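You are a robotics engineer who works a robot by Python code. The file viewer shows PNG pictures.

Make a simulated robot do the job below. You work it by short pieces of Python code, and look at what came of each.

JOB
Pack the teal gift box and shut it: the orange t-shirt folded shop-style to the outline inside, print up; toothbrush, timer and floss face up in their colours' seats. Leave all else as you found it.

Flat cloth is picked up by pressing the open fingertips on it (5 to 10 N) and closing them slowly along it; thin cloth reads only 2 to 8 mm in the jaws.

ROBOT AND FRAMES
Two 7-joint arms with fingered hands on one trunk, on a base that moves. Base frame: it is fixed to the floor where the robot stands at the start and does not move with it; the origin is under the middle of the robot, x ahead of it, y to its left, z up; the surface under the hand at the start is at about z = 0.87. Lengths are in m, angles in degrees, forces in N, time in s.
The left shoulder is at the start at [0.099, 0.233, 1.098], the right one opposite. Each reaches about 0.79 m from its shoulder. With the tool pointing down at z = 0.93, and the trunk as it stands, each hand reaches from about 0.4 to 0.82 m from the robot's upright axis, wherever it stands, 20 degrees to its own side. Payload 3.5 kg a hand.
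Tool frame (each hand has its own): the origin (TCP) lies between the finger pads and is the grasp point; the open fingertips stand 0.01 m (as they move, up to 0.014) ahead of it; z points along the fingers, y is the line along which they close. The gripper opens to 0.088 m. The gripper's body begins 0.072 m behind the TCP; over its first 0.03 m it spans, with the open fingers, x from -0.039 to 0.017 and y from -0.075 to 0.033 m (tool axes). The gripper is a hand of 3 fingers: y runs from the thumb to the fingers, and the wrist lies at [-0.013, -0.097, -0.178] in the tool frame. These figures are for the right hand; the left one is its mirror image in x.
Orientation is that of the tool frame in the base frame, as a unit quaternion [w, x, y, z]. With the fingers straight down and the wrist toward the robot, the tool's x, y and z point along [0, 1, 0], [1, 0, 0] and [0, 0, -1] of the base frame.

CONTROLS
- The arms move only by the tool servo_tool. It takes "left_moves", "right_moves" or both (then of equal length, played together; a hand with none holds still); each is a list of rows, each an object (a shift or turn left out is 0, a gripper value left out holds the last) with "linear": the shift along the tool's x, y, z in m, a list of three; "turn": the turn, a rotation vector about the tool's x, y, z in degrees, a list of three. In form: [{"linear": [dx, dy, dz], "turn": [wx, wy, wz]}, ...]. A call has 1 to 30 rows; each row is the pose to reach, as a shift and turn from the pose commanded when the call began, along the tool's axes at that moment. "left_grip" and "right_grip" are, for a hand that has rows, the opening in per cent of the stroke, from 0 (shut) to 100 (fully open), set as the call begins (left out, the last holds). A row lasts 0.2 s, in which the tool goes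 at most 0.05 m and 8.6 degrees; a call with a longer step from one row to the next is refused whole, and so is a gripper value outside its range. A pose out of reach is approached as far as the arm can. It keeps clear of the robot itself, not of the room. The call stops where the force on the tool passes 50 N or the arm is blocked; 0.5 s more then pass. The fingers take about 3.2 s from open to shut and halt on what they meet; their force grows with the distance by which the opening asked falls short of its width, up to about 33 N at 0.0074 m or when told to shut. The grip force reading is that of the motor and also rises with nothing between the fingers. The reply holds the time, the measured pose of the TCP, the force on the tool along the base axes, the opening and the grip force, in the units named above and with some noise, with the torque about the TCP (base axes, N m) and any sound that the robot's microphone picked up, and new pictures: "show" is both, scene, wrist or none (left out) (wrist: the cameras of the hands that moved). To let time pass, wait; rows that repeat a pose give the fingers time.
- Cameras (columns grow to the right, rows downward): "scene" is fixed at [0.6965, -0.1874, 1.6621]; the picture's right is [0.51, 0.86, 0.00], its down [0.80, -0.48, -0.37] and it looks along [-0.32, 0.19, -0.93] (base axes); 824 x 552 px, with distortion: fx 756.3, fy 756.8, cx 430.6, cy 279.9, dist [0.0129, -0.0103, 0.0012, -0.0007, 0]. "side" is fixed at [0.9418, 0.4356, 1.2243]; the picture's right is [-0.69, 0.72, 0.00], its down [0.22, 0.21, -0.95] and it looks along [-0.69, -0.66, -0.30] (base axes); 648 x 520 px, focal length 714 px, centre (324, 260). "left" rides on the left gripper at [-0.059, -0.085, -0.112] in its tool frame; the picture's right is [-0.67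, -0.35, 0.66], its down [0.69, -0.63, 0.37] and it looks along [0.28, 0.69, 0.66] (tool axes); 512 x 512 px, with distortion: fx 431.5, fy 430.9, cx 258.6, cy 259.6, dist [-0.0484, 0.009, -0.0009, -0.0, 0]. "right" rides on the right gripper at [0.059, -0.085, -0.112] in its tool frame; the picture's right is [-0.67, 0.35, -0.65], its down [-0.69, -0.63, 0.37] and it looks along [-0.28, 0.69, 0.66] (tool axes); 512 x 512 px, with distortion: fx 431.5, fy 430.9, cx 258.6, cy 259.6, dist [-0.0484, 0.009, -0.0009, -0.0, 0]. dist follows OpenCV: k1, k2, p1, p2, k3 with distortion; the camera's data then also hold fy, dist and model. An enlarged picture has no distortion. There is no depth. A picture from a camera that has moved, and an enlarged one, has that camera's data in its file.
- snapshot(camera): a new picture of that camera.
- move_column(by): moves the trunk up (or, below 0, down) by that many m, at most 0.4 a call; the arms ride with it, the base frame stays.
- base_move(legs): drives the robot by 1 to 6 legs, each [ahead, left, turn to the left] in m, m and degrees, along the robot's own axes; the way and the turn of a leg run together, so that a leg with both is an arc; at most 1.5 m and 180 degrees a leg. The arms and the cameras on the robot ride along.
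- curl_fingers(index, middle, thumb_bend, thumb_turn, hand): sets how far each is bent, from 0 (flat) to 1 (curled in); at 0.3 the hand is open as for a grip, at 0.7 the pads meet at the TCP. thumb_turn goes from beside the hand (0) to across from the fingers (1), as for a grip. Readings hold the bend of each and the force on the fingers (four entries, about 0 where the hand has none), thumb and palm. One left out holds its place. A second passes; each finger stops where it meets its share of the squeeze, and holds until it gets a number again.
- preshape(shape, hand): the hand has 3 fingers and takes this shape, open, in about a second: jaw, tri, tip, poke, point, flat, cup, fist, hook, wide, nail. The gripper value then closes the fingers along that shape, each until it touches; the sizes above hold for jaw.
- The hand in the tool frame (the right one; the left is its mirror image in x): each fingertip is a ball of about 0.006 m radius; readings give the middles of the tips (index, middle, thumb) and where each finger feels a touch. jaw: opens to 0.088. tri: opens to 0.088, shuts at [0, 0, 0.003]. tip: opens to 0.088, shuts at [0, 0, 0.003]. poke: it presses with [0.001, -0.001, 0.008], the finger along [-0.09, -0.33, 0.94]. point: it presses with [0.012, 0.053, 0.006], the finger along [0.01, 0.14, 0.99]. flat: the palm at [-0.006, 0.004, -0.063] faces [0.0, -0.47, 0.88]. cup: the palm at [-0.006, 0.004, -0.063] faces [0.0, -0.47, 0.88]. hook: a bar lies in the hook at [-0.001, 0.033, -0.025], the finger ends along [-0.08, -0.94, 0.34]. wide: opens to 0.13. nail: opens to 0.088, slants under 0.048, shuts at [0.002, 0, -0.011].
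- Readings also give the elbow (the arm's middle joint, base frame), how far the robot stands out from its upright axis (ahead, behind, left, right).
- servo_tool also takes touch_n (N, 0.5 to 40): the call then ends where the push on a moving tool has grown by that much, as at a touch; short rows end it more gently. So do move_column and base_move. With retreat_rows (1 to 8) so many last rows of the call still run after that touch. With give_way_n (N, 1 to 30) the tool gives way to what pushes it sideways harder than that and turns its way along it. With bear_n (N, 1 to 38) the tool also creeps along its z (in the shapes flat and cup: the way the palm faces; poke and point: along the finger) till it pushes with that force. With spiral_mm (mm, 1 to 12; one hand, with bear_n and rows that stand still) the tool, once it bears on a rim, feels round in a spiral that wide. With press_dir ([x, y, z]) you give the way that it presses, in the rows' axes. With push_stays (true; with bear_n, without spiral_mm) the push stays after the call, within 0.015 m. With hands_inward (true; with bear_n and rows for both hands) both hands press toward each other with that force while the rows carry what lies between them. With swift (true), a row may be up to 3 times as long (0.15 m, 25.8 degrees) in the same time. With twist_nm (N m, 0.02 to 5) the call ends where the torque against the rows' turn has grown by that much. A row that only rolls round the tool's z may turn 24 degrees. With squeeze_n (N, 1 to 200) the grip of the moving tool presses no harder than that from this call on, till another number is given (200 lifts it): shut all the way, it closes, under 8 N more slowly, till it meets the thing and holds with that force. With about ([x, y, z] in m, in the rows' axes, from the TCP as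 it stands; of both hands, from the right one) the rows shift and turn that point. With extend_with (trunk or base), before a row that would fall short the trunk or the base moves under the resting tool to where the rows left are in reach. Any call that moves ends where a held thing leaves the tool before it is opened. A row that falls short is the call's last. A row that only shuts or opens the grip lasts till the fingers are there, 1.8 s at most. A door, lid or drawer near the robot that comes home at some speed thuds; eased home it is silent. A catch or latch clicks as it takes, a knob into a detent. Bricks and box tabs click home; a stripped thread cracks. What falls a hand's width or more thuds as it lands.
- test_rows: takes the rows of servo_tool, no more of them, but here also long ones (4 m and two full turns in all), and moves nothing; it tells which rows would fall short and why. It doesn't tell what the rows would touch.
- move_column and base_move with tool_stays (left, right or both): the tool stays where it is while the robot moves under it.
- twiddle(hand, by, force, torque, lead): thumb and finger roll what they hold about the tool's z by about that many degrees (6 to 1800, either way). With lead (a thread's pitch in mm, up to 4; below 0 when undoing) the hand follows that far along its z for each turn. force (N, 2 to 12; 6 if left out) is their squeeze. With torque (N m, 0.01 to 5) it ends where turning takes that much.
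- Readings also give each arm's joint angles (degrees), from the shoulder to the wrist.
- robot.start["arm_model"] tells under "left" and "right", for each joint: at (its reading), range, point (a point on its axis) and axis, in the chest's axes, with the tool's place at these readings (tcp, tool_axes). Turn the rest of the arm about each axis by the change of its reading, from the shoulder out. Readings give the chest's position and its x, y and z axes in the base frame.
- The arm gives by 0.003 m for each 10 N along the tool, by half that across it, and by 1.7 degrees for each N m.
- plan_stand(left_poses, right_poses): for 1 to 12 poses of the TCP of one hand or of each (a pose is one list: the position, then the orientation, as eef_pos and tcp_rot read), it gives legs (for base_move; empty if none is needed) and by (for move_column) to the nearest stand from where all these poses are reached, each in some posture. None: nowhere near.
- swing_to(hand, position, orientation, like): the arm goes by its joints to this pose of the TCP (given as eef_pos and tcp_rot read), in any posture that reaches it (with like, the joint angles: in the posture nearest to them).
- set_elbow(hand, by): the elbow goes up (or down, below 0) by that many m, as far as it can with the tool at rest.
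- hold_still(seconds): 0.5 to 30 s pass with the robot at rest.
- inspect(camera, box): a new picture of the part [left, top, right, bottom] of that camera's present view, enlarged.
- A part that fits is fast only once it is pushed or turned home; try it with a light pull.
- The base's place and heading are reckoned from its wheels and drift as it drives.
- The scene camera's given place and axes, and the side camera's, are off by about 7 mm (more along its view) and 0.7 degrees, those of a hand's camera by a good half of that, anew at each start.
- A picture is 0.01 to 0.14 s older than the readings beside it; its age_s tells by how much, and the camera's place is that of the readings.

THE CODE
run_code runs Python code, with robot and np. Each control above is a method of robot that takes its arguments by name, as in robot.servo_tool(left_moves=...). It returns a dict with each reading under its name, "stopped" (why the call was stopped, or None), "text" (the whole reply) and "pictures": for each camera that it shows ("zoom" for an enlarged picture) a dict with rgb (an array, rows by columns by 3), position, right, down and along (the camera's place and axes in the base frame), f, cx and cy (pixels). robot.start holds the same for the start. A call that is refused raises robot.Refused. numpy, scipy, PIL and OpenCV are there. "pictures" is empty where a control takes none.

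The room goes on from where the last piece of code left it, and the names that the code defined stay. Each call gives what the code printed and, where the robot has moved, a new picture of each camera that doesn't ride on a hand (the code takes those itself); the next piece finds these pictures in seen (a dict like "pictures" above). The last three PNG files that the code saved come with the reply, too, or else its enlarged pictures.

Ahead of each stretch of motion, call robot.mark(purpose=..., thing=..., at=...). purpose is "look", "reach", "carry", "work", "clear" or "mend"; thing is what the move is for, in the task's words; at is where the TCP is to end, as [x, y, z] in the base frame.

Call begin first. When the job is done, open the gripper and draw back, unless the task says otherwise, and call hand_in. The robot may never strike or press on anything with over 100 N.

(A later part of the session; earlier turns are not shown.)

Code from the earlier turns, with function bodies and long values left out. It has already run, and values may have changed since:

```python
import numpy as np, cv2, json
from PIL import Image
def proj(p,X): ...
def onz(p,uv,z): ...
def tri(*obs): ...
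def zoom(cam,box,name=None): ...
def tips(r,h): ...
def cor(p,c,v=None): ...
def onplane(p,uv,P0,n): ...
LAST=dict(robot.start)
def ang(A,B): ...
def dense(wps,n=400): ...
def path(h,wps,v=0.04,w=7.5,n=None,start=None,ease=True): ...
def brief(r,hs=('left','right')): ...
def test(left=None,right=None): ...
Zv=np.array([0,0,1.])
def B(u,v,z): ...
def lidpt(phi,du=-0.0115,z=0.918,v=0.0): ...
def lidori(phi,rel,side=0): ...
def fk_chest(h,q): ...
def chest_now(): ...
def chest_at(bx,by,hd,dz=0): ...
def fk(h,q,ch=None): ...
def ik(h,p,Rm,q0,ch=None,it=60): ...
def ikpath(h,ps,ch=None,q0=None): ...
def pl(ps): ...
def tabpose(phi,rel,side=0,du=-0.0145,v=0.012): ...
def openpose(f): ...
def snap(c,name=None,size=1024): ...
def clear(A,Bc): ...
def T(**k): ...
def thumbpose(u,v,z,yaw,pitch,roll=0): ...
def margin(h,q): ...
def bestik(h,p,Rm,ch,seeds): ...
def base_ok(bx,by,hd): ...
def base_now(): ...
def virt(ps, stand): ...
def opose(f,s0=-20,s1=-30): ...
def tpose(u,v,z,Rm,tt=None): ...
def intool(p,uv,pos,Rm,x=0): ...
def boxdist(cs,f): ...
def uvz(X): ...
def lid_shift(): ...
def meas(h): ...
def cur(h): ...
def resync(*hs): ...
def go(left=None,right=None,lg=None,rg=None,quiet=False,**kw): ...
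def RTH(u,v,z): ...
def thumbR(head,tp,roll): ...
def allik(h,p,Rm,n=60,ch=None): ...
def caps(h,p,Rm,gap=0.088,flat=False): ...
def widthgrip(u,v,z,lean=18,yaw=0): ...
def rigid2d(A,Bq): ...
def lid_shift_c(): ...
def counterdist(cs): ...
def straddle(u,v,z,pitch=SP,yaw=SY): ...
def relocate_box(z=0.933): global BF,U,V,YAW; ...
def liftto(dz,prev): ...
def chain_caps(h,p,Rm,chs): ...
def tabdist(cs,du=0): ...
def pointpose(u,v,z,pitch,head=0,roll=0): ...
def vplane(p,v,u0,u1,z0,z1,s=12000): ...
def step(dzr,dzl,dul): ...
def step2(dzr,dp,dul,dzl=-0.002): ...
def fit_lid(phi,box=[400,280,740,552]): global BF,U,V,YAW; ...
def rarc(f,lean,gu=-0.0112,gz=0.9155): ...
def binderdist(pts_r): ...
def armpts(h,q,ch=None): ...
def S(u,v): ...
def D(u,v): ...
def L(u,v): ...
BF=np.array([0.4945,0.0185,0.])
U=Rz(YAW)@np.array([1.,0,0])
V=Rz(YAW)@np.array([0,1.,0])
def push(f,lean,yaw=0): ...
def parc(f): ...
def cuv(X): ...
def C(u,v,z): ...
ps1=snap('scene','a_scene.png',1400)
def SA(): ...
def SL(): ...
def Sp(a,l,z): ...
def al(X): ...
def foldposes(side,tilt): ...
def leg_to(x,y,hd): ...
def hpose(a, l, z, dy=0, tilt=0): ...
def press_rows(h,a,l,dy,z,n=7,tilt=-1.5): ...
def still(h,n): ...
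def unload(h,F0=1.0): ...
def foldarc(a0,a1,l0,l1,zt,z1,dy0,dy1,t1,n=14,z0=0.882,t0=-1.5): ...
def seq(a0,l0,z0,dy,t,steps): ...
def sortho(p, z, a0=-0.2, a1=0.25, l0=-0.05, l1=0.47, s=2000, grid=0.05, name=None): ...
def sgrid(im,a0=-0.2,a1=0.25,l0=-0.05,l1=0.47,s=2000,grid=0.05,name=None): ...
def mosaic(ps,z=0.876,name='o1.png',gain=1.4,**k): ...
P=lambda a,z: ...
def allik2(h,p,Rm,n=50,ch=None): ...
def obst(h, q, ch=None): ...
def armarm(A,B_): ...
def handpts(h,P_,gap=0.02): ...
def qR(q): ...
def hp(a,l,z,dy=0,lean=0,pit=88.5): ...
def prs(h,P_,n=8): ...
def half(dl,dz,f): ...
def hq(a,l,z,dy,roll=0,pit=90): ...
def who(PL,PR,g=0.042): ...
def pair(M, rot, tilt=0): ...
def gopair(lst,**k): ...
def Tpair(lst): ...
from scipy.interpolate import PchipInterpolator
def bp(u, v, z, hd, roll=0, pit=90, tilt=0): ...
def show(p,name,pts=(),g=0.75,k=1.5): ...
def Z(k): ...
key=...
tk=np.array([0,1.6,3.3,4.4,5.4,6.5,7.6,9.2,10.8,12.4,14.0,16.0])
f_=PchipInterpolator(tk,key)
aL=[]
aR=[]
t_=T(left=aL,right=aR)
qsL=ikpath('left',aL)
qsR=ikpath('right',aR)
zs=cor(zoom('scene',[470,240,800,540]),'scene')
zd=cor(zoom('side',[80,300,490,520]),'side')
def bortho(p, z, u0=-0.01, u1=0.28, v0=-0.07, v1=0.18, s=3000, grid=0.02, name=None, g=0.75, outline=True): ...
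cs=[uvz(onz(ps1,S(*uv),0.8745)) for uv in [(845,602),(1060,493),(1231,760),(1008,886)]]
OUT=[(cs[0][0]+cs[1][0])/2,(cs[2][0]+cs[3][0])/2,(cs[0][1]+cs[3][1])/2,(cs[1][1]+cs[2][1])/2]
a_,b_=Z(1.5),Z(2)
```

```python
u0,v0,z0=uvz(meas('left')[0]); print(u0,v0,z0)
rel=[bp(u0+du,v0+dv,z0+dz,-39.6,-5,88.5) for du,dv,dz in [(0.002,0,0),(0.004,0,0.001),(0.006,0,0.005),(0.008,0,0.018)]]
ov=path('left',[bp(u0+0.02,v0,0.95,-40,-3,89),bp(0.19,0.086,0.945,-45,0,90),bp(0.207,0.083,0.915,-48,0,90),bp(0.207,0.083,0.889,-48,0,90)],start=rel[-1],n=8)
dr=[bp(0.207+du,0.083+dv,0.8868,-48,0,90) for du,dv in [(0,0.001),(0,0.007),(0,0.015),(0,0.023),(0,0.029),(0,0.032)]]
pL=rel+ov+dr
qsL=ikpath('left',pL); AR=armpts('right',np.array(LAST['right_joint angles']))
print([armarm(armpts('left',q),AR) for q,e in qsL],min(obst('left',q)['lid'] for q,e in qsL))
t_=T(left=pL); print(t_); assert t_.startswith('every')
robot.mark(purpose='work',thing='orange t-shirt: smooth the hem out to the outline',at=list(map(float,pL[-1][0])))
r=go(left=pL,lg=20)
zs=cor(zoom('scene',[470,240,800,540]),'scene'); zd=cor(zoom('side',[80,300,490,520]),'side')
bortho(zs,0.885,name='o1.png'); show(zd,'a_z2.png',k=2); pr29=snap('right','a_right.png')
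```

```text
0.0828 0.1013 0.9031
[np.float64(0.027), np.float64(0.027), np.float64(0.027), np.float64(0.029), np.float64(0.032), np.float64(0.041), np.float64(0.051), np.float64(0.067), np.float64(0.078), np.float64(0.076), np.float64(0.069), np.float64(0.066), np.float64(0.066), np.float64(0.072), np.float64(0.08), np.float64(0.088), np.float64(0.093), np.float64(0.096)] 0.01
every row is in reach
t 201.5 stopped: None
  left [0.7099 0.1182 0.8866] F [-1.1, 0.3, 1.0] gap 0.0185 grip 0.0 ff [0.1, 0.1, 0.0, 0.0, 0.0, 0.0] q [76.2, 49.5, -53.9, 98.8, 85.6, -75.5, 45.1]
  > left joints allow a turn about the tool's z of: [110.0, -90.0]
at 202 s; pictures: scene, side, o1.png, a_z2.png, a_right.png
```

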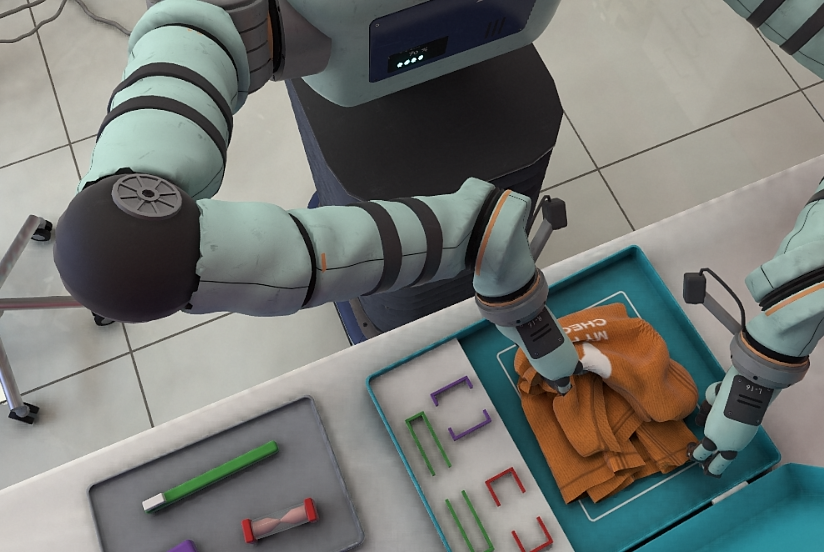

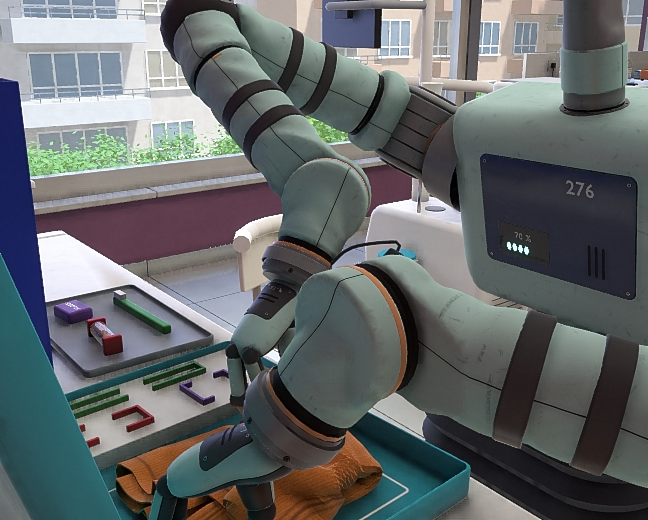

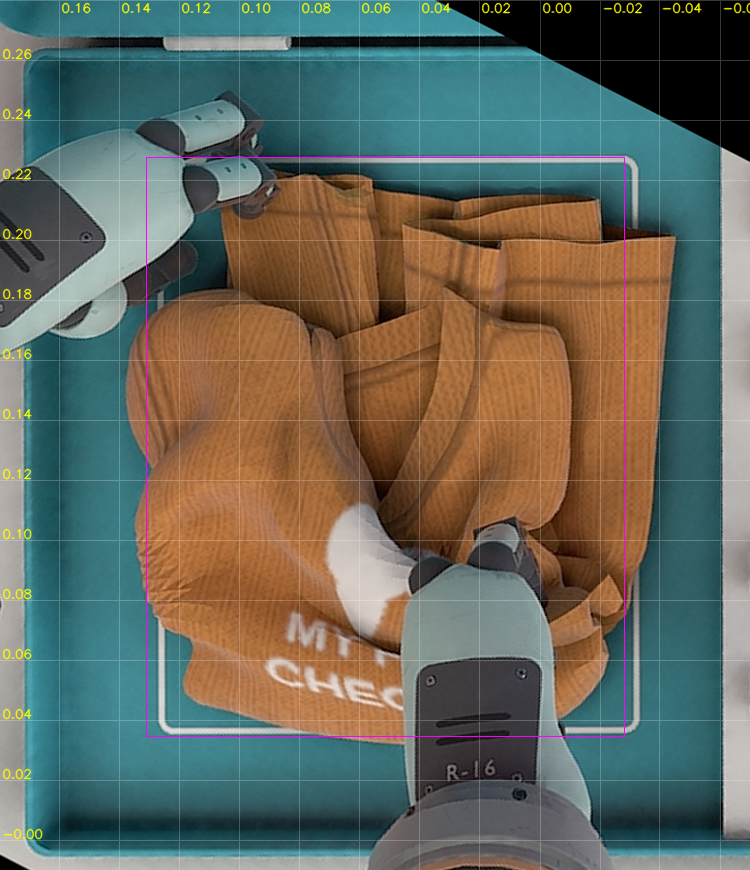

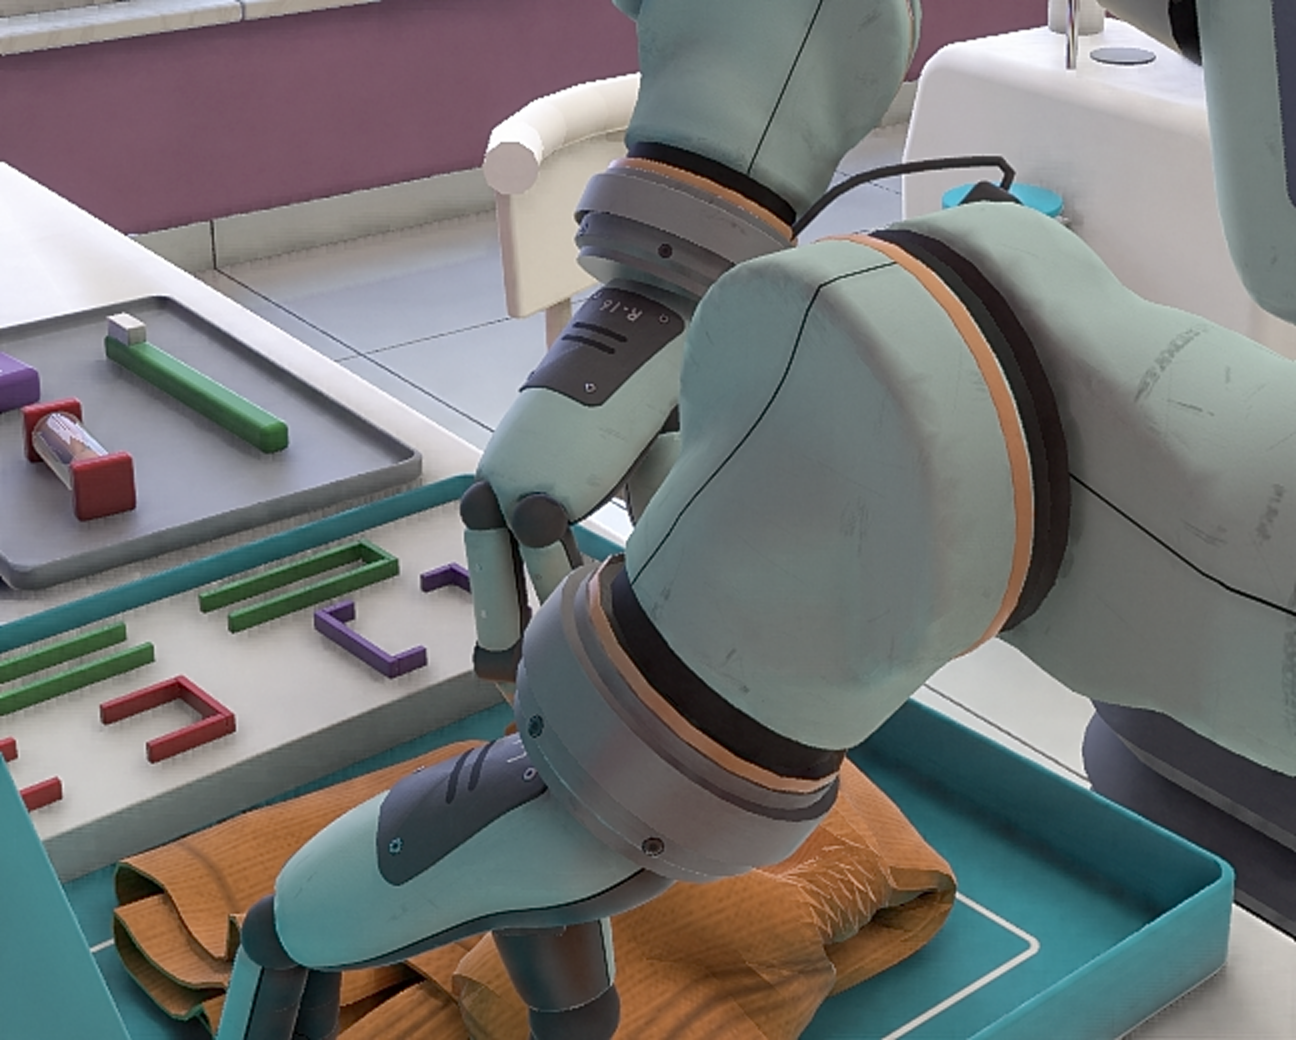

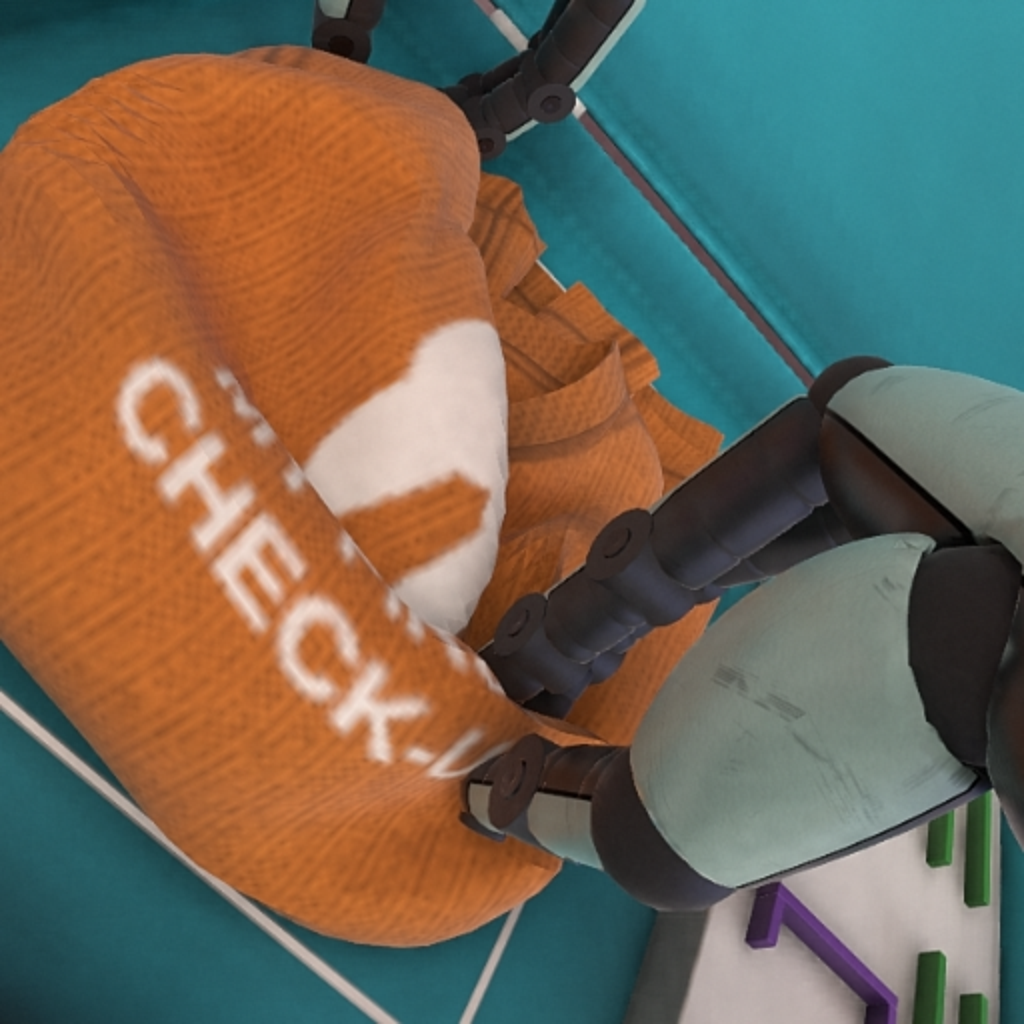

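```python
Pb=lambda u,v,z: bp(u,v,z,-48,0,89.5)
pL=[Pb(0.207,0.113,0.898),Pb(0.205,0.098,0.905),Pb(0.204,0.087,0.897),Pb(0.204,0.086,0.886),Pb(0.204,0.086,0.8832),Pb(0.204,0.090,0.883),Pb(0.2045,0.097,0.883),Pb(0.205,0.104,0.883),Pb(0.2055,0.110,0.883),Pb(0.2055,0.113,0.883)]
r=go(left=pL)
zs=cor(zoom('scene',[470,240,800,540]),'scene')
bortho(zs,0.885,name='o1.png'); pl29=snap('left','a_left.png')
```

```text
t 204.0 stopped: None
  left [0.7079 0.1144 0.8855] F [-0.5, -2.2, 5.8] gap 0.0163 grip 1.5 ff [0.0, 0.0, 0.0, 0.0, 0.0, 0.0] q [75.9, 49.3, -54.0, 99.4, 84.3, -74.7, 45.8]
  > left joints allow a turn about the tool's z of: [110.0, -90.0]
at 204 s; pictures: scene, side, o1.png, a_left.png
```

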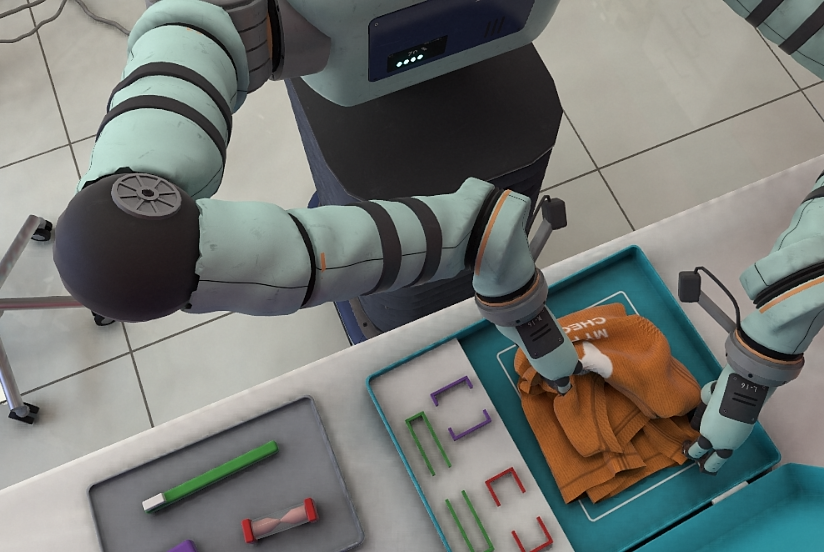

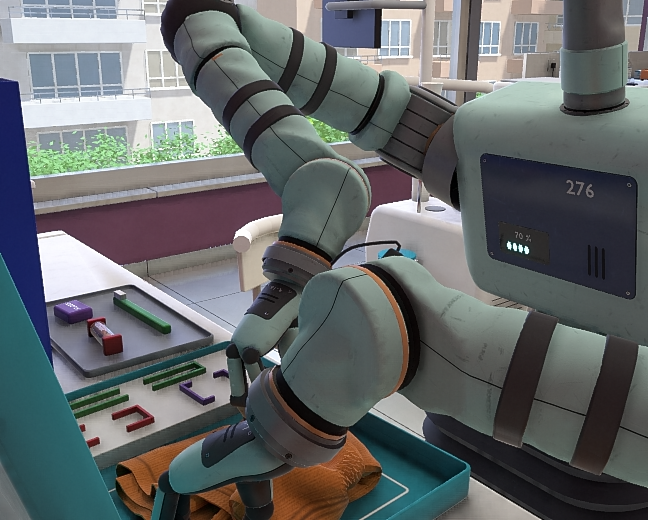

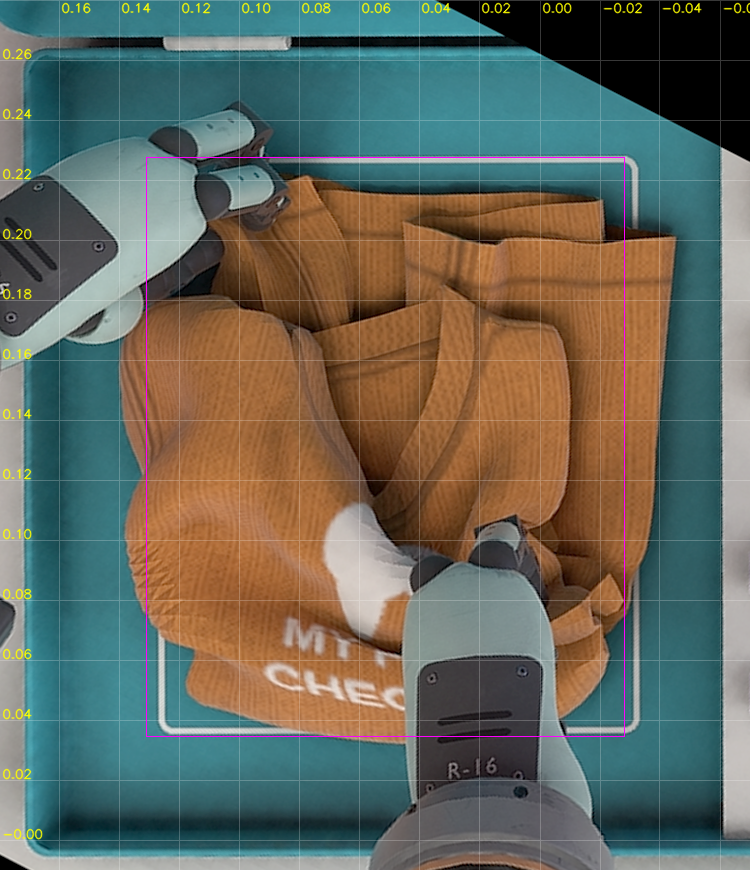

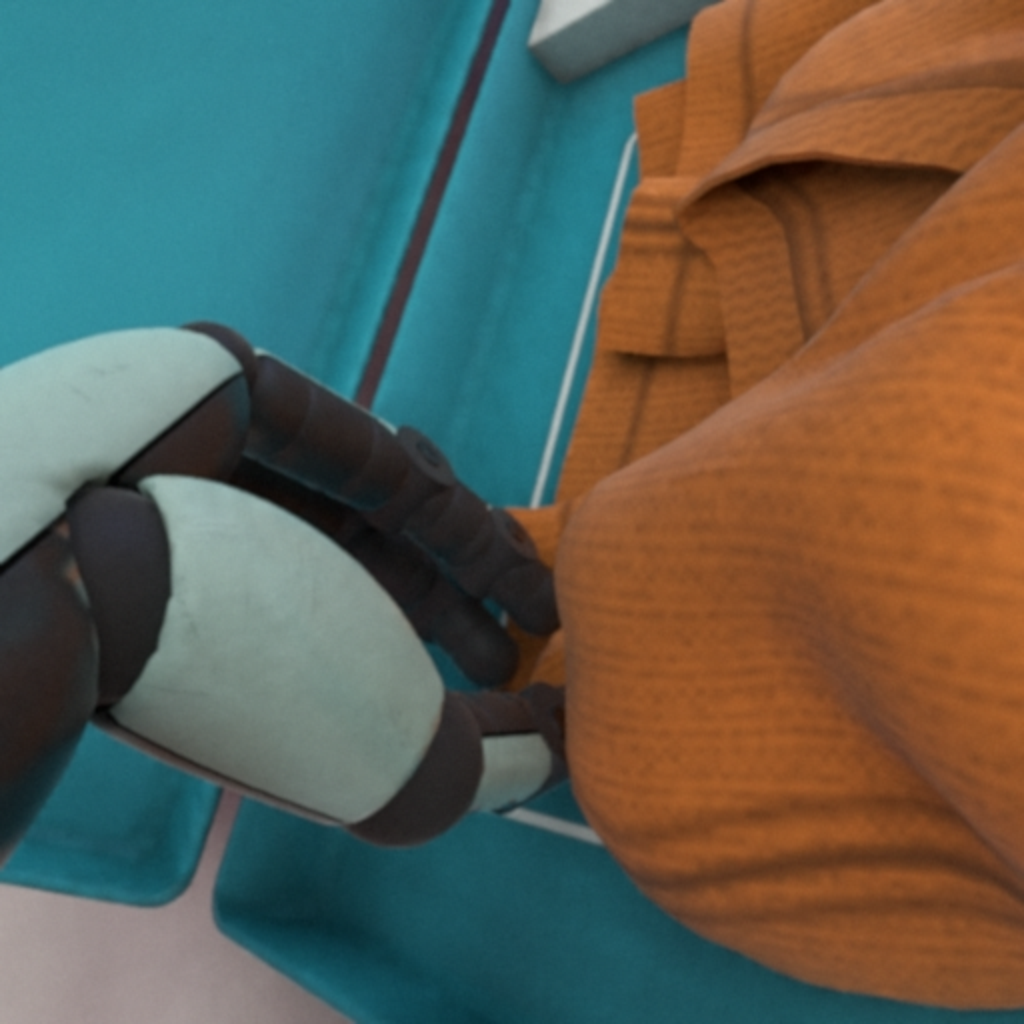

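```python
uR,vR,zR=uvz(meas('right')[0]); print(uR,vR,zR)
p1=[Pb(0.2055,0.118,0.883),Pb(0.206,0.123,0.883),Pb(0.206,0.125,0.8835),Pb(0.206,0.125,0.893),Pb(0.206,0.123,0.915)]
HL=bp(0.163,0.104,0.945,-80,0,90)
pL=p1+path('left',[bp(0.195,0.115,0.95,-62,0,90),HL],start=p1[-1],n=6)
n=len(pL); pR=[]
for i in range(n):
    k=min(1,(i+1)/6); k2=np.clip((i-3)/5,0,1)
    pR.append(bp(uR+0.010*k,vR-0.002*k,zR-0.0065*k2,0.4,4-4*k,89-13*k))
qsL=ikpath('left',pL); qsR=ikpath('right',pR)
print([armarm(armpts('left',a[0]),armpts('right',b[0])) for a,b in zip(qsL,qsR)])
t_=T(left=pL,right=pR); print(t_); assert t_.startswith('every')
robot.mark(purpose='work',thing='orange t-shirt: smooth the top half to the outline',at=list(map(float,B(0.2,0.12,0.895))))
r=go(left=pL[:4],right=pR[:4],rg=42)
if not r['stopped']: r=go(left=pL[4:],right=pR[4:],lg=33)
zs=cor(zoom('scene',[470,240,800,540]),'scene'); zd=cor(zoom('side',[80,300,490,520]),'side')
bortho(zs,0.895,name='o1.png'); pl30=snap('left','a_left.png'); pr30=snap('right','a_right.png')
print([uvz(t) for t in tips(LAST,'left')],[uvz(t) for t in tips(LAST,'right')])
```

```text
0.0808 0.007 0.9035
[np.float64(0.1), np.float64(0.105), np.float64(0.107), np.float64(0.106), np.float64(0.107), np.float64(0.103), np.float64(0.096), np.float64(0.084), np.float64(0.069), np.float64(0.054), np.float64(0.048)]
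every row is in reach
t 206.2 stopped: None
  left [0.7093 0.1282 0.8932] F [-0.5, 1.3, -1.2] gap 0.0198 grip 0.1 ff [0.0, 0.0, 0.0, 0.0, 0.0, 0.1] q [76.0, 51.6, -53.3, 100.3, 86.6, -75.3, 44.7]
  right [0.5826 0.0178 0.9026] F [-2.1, 0.4, 0.4] gap 0.0356 grip 0.0 ff [0.1, 0.0, 0.1, 0.1, 0.0, 0.1] q [125.0, 47.4, -111.5, 130.9, 65.7, -78.4, 142.5]
  > left joints allow a turn about the tool's z of: [120.0, -90.0]
  > right joints allow a turn about the tool's z of: [30.0, -220.0]
t 208.7 stopped: None
  left [0.6647 0.1097 0.9447] F [0.3, 1.0, -0.4] gap 0.0286 grip 0.0 ff [0.0, 0.0, 0.1, 0.0, 0.0, 0.0] q [79.8, 50.4, -48.0, 97.9, 113.3, -82.5, 12.2]
  right [0.5854 0.0167 0.8976] F [-1.7, 1.0, 4.9] gap 0.0372 grip 0.1 ff [0.0, 0.0, 0.0, 0.0, 0.0, 0.0] q [123.7, 45.5, -112.5, 131.9, 62.1, -84.4, 148.3]
  > left joints allow a turn about the tool's z of: [70.0, -160.0]
  > right joints allow a turn about the tool's z of: [20.0, -220.0]
[array([0.1637, 0.0832, 0.9416]), array([0.1763, 0.0853, 0.9417]), array([0.157 , 0.1235, 0.9426])] [array([0.114 , 0.0115, 0.9008]), array([ 0.1161, -0.0021,  0.9003]), array([0.0668, 0.0032, 0.8894])]
at 210 s; pictures: scene, side, o1.png, a_left.png, a_right.png
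```

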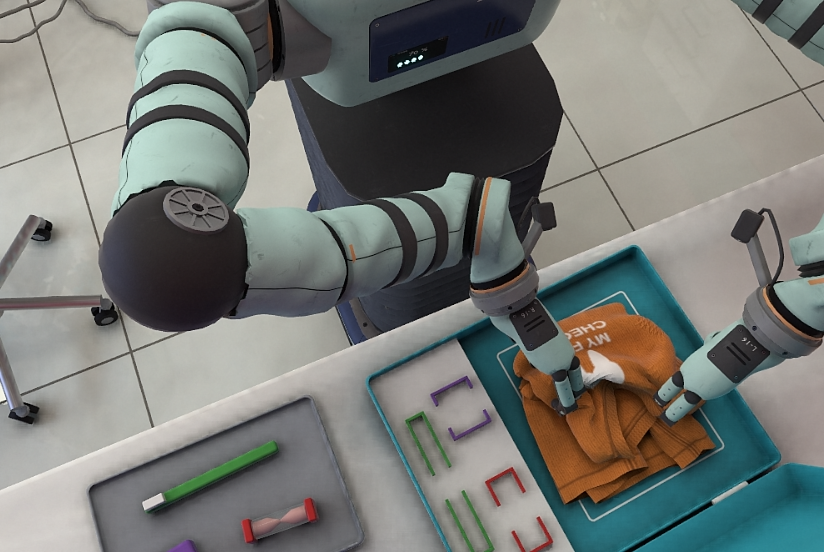

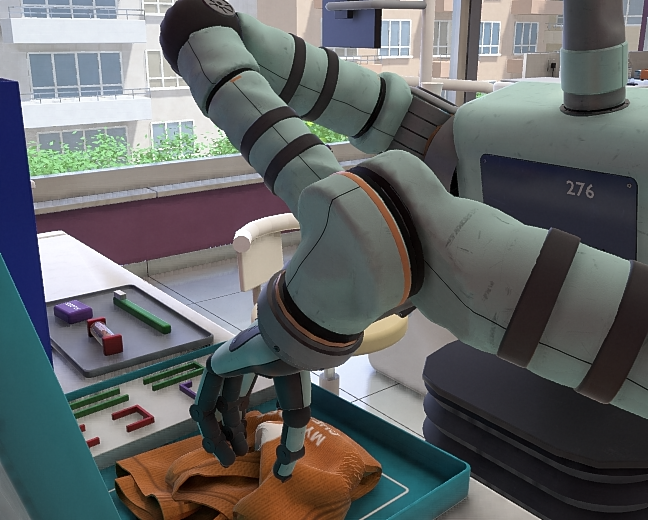

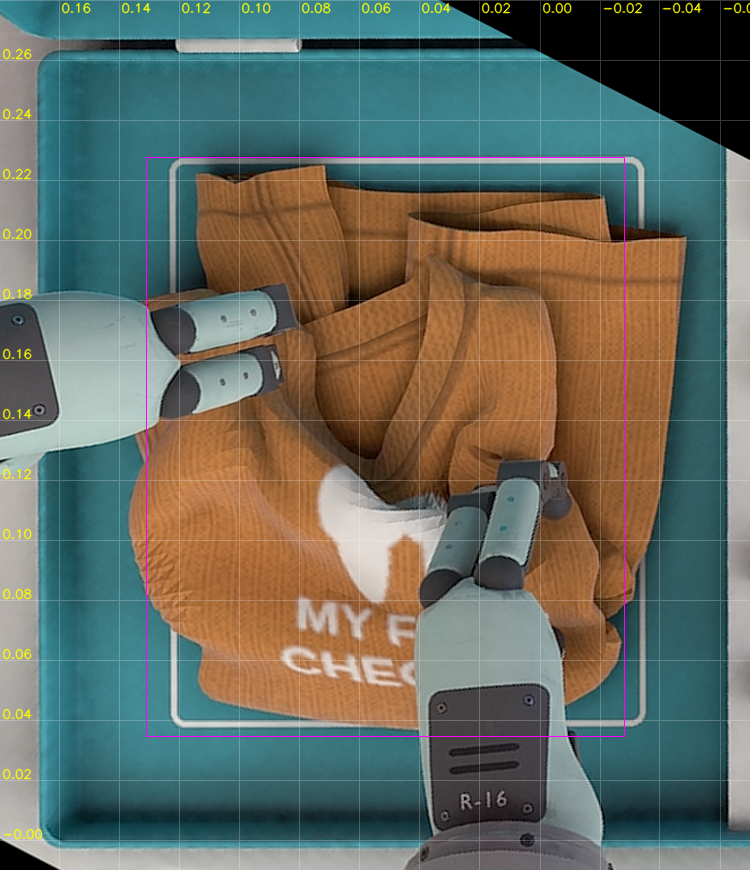

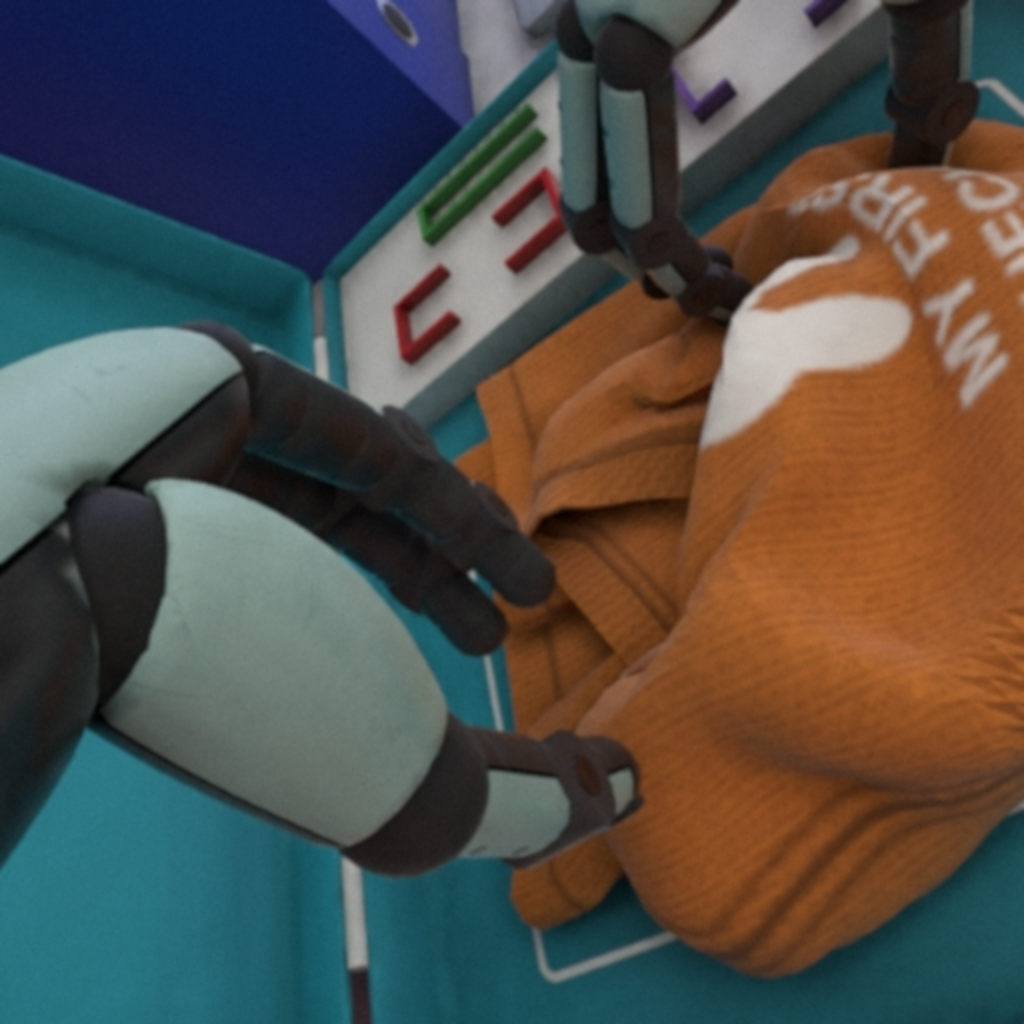

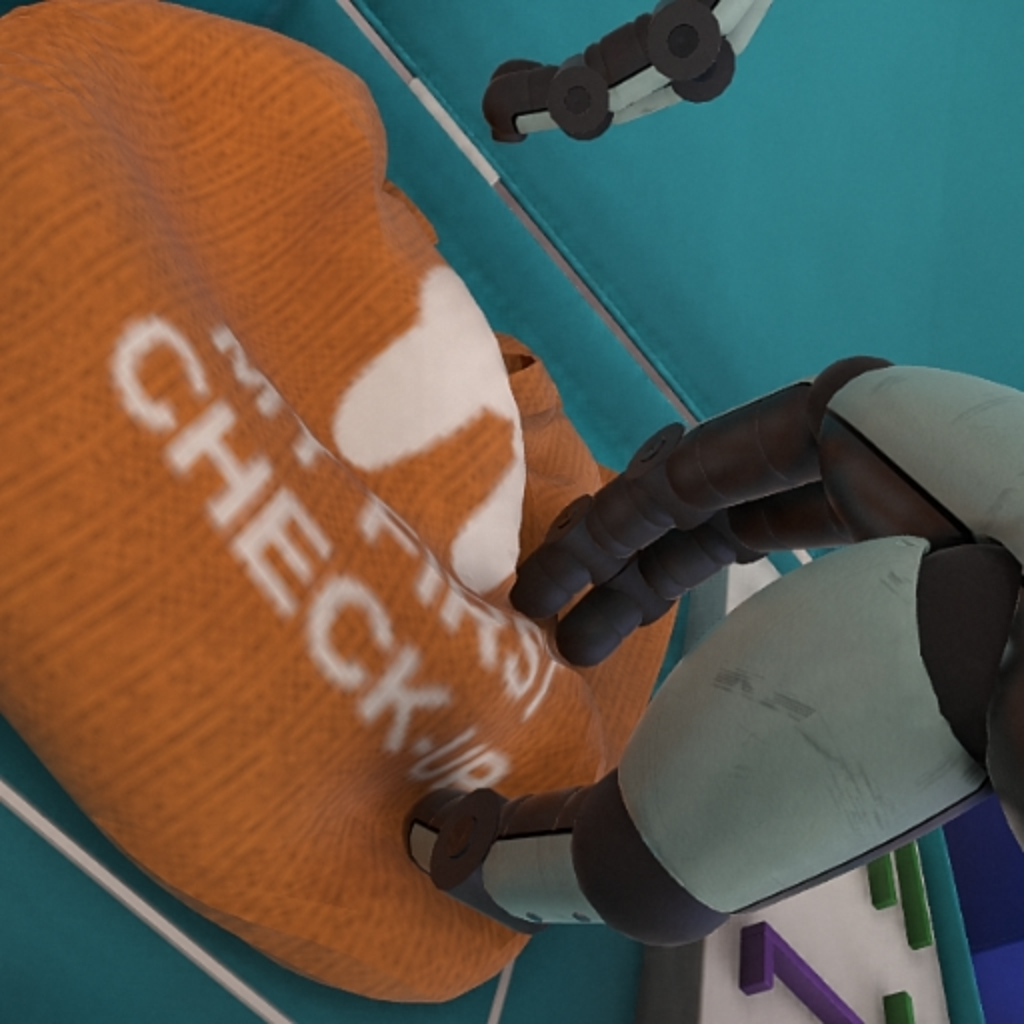

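```python
PL=bp(0.158,0.106,0.895,-80,0,89.5)
r=go(left=path('left',[PL],n=4)+[PL]*6,bear_n=7)
print([uvz(t) for t in tips(LAST,'left')])
zs=cor(zoom('scene',[470,240,800,540]),'scene'); bortho(zs,0.89,name='o1.png'); pl31=snap('left','a_left.png')
```

```text
t 215.5 stopped: None
  left [0.6606 0.1117 0.8888] F [2.8, 1.4, 7.9] gap 0.0301 grip 0.0 ff [0.0, 0.1, 0.0, 0.0, 0.1, 0.1] q [72.3, 49.2, -48.4, 99.4, 105.8, -76.5, 8.3]
  > left joints allow a turn about the tool's z of: [80.0, -110.0]
  (resync left 0.0063 0.7 )
[array([0.1595, 0.0849, 0.886 ]), array([0.1721, 0.087 , 0.8862]), array([0.154 , 0.1263, 0.8874])]
at 216 s; pictures: scene, side, o1.png, a_left.png
```

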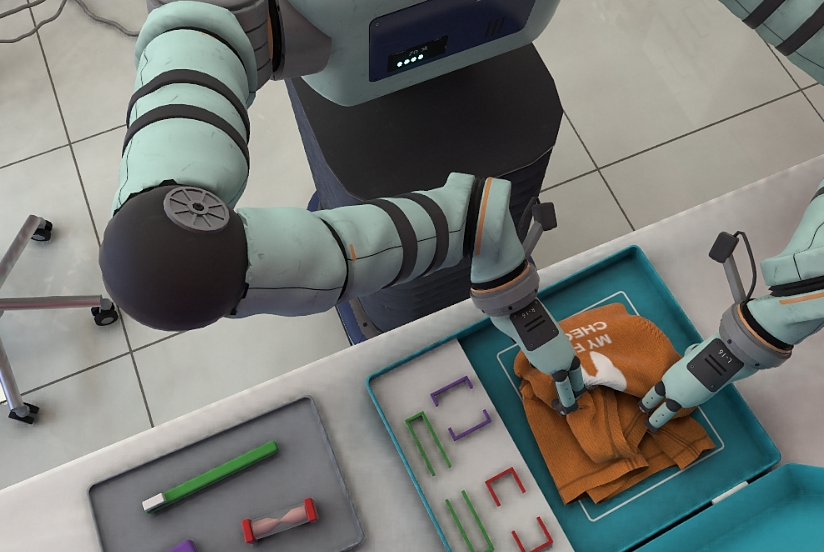

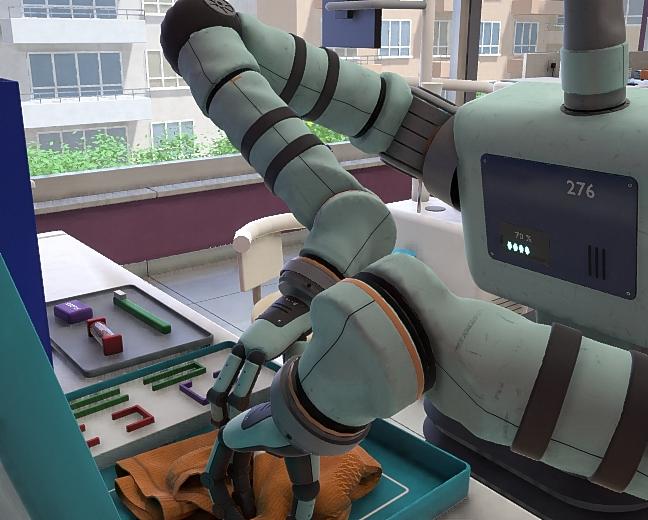

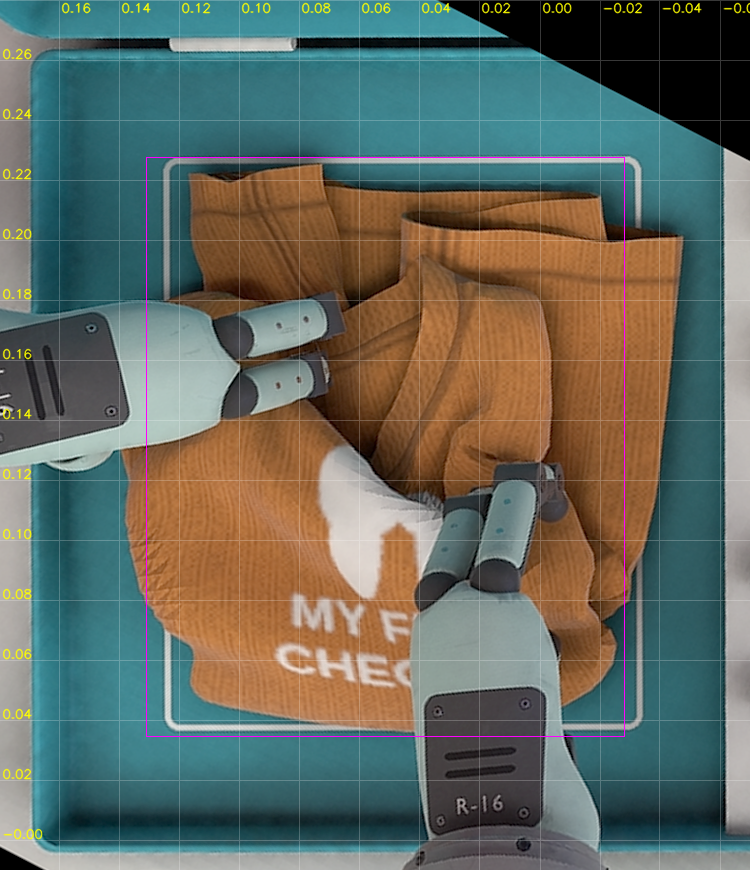

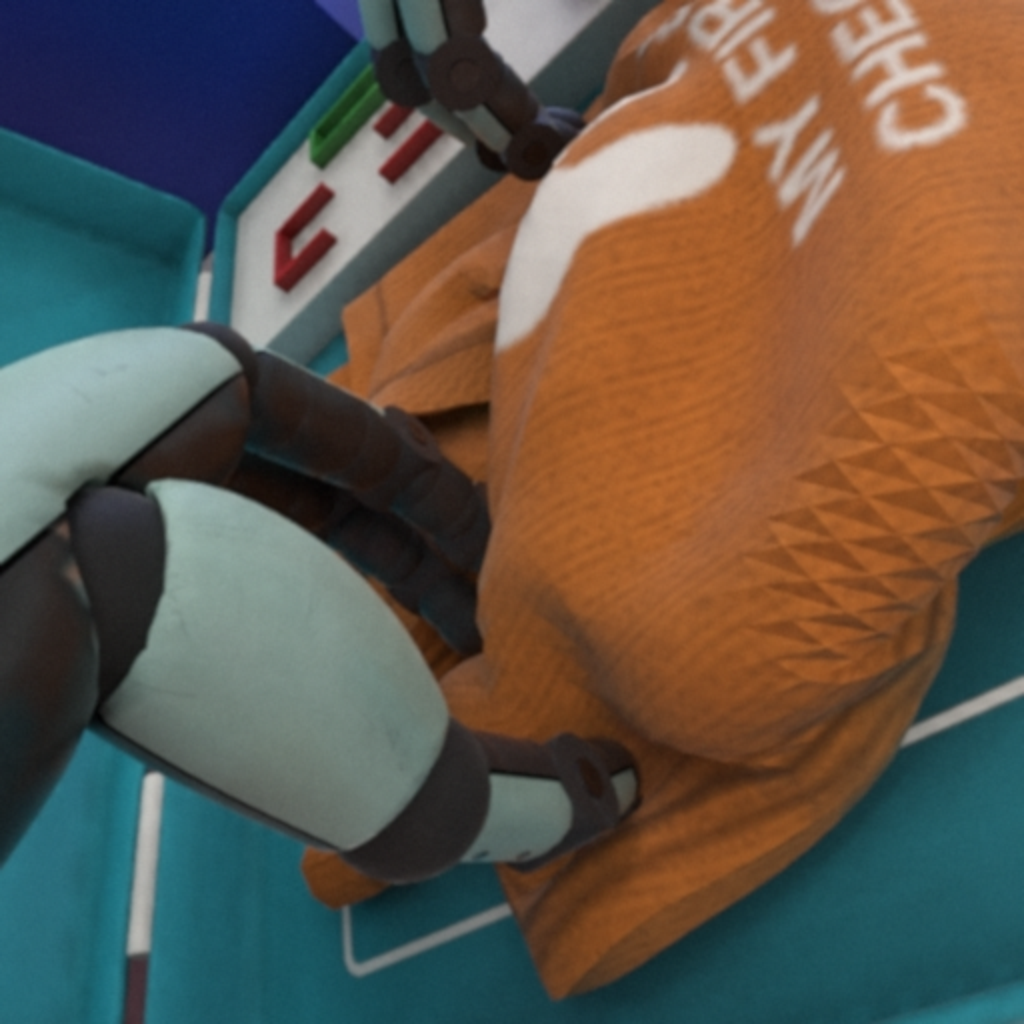

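```python
zs=cor(zoom('scene',[470,240,800,540],'zs.png'),'scene')
zd=snap('side','sd.png',1200)
plh=snap('left','lh.png',1024)
```

```text
at 216 s; pictures: zs.png, sd.png, lh.png
```

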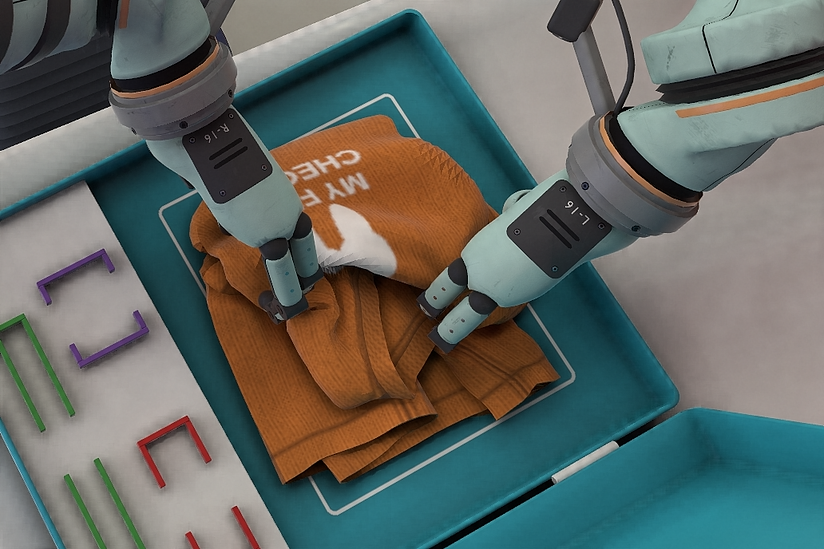

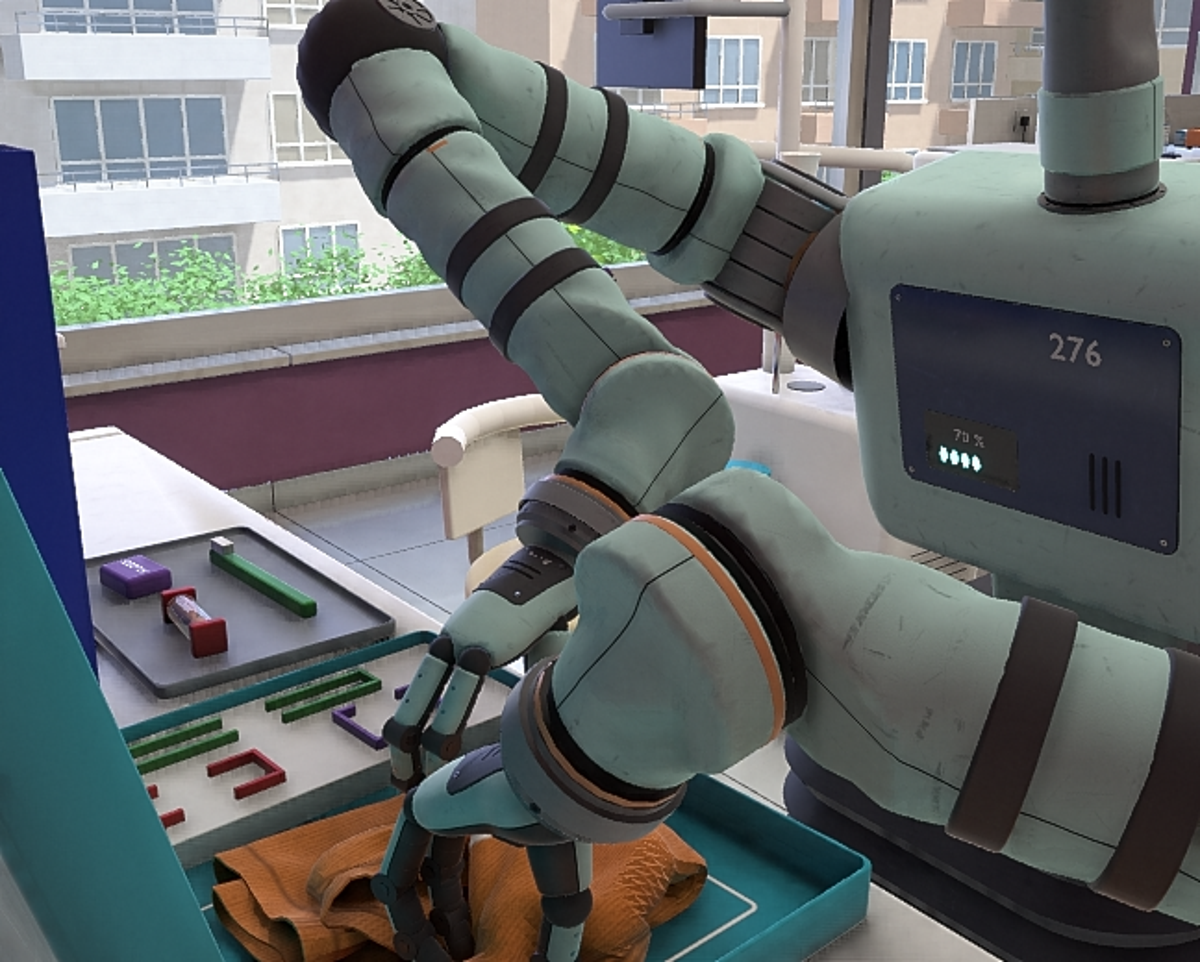

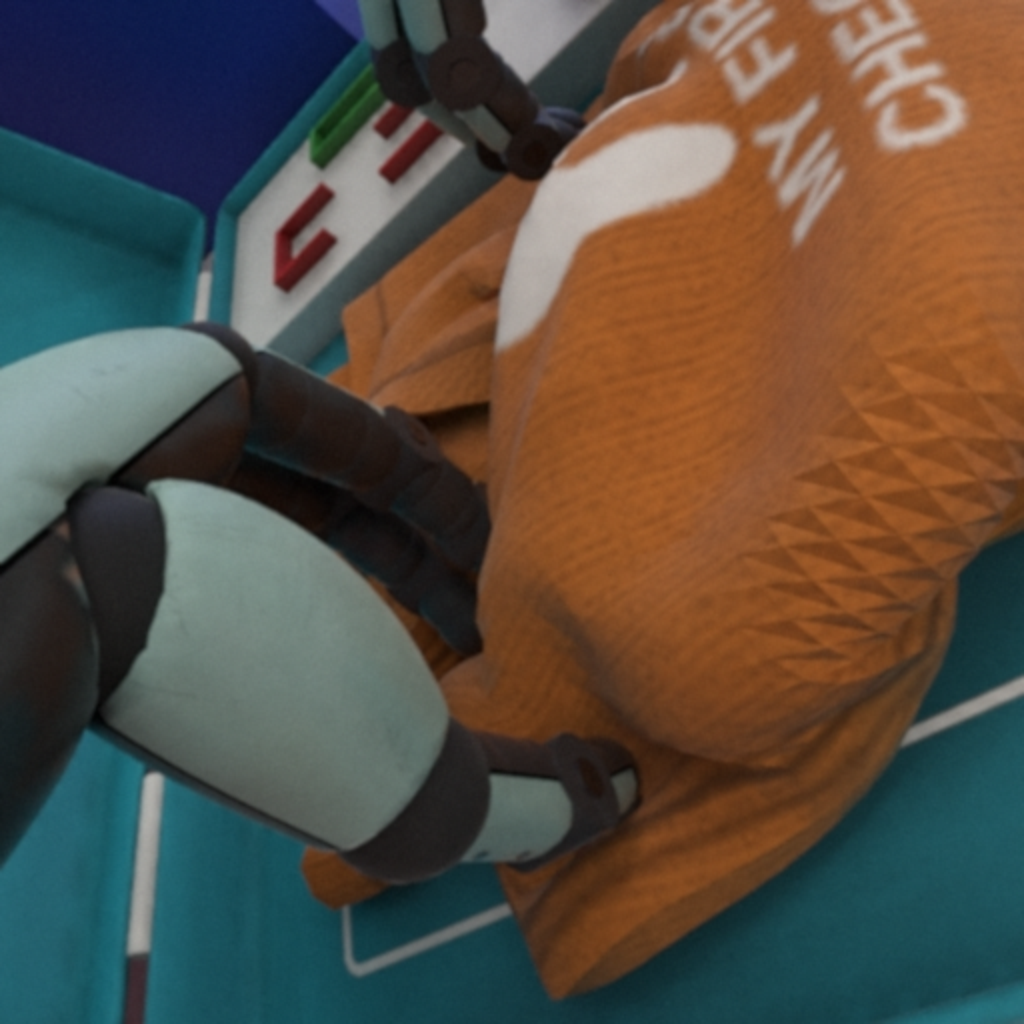

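```python
robot.mark(purpose='work',thing='orange t-shirt',at=[float(x) for x in B(0.165,0.10,0.94)])
r=go(left=still('left',6),lg=0,bear_n=7,squeeze_n=15)
unload('left')
print(uvz(cur('left')[0]))
P1=bp(0.163,0.098,0.94,-80,0,89.5)
r=go(left=path('left',[P1],v=0.015))
zs=cor(zoom('scene',[470,240,800,540],'zs.png'),'scene')
zd=snap('side','sd.png',1200)
plh=snap('left','lh.png',1024)
```

```text
t 218.8 stopped: None
  left [0.6597 0.1116 0.889 ] F [0.0, 1.0, 7.1] gap 0.0013 grip 15.2 ff [0.0, 0.0, 0.0, 0.1, 0.1, 0.0] q [72.4, 49.2, -48.5, 99.4, 106.0, -76.7, 8.3]
  > left joints allow a turn about the tool's z of: [80.0, -110.0]
  (resync left 0.0009 0.2 )
[0.1579 0.1049 0.8872]
t 220.4 stopped: None
  left [0.6648 0.1041 0.9393] F [0.7, 1.3, -0.8] gap 0.0011 grip 15.4 ff [0.0, 0.1, 0.1, 0.1, 0.1, 0.0] q [79.8, 49.4, -48.5, 97.2, 112.8, -81.8, 11.6]
  > left joints allow a turn about the tool's z of: [70.0, -160.0]
at 220 s; pictures: scene, side, zs.png, sd.png, lh.png
```

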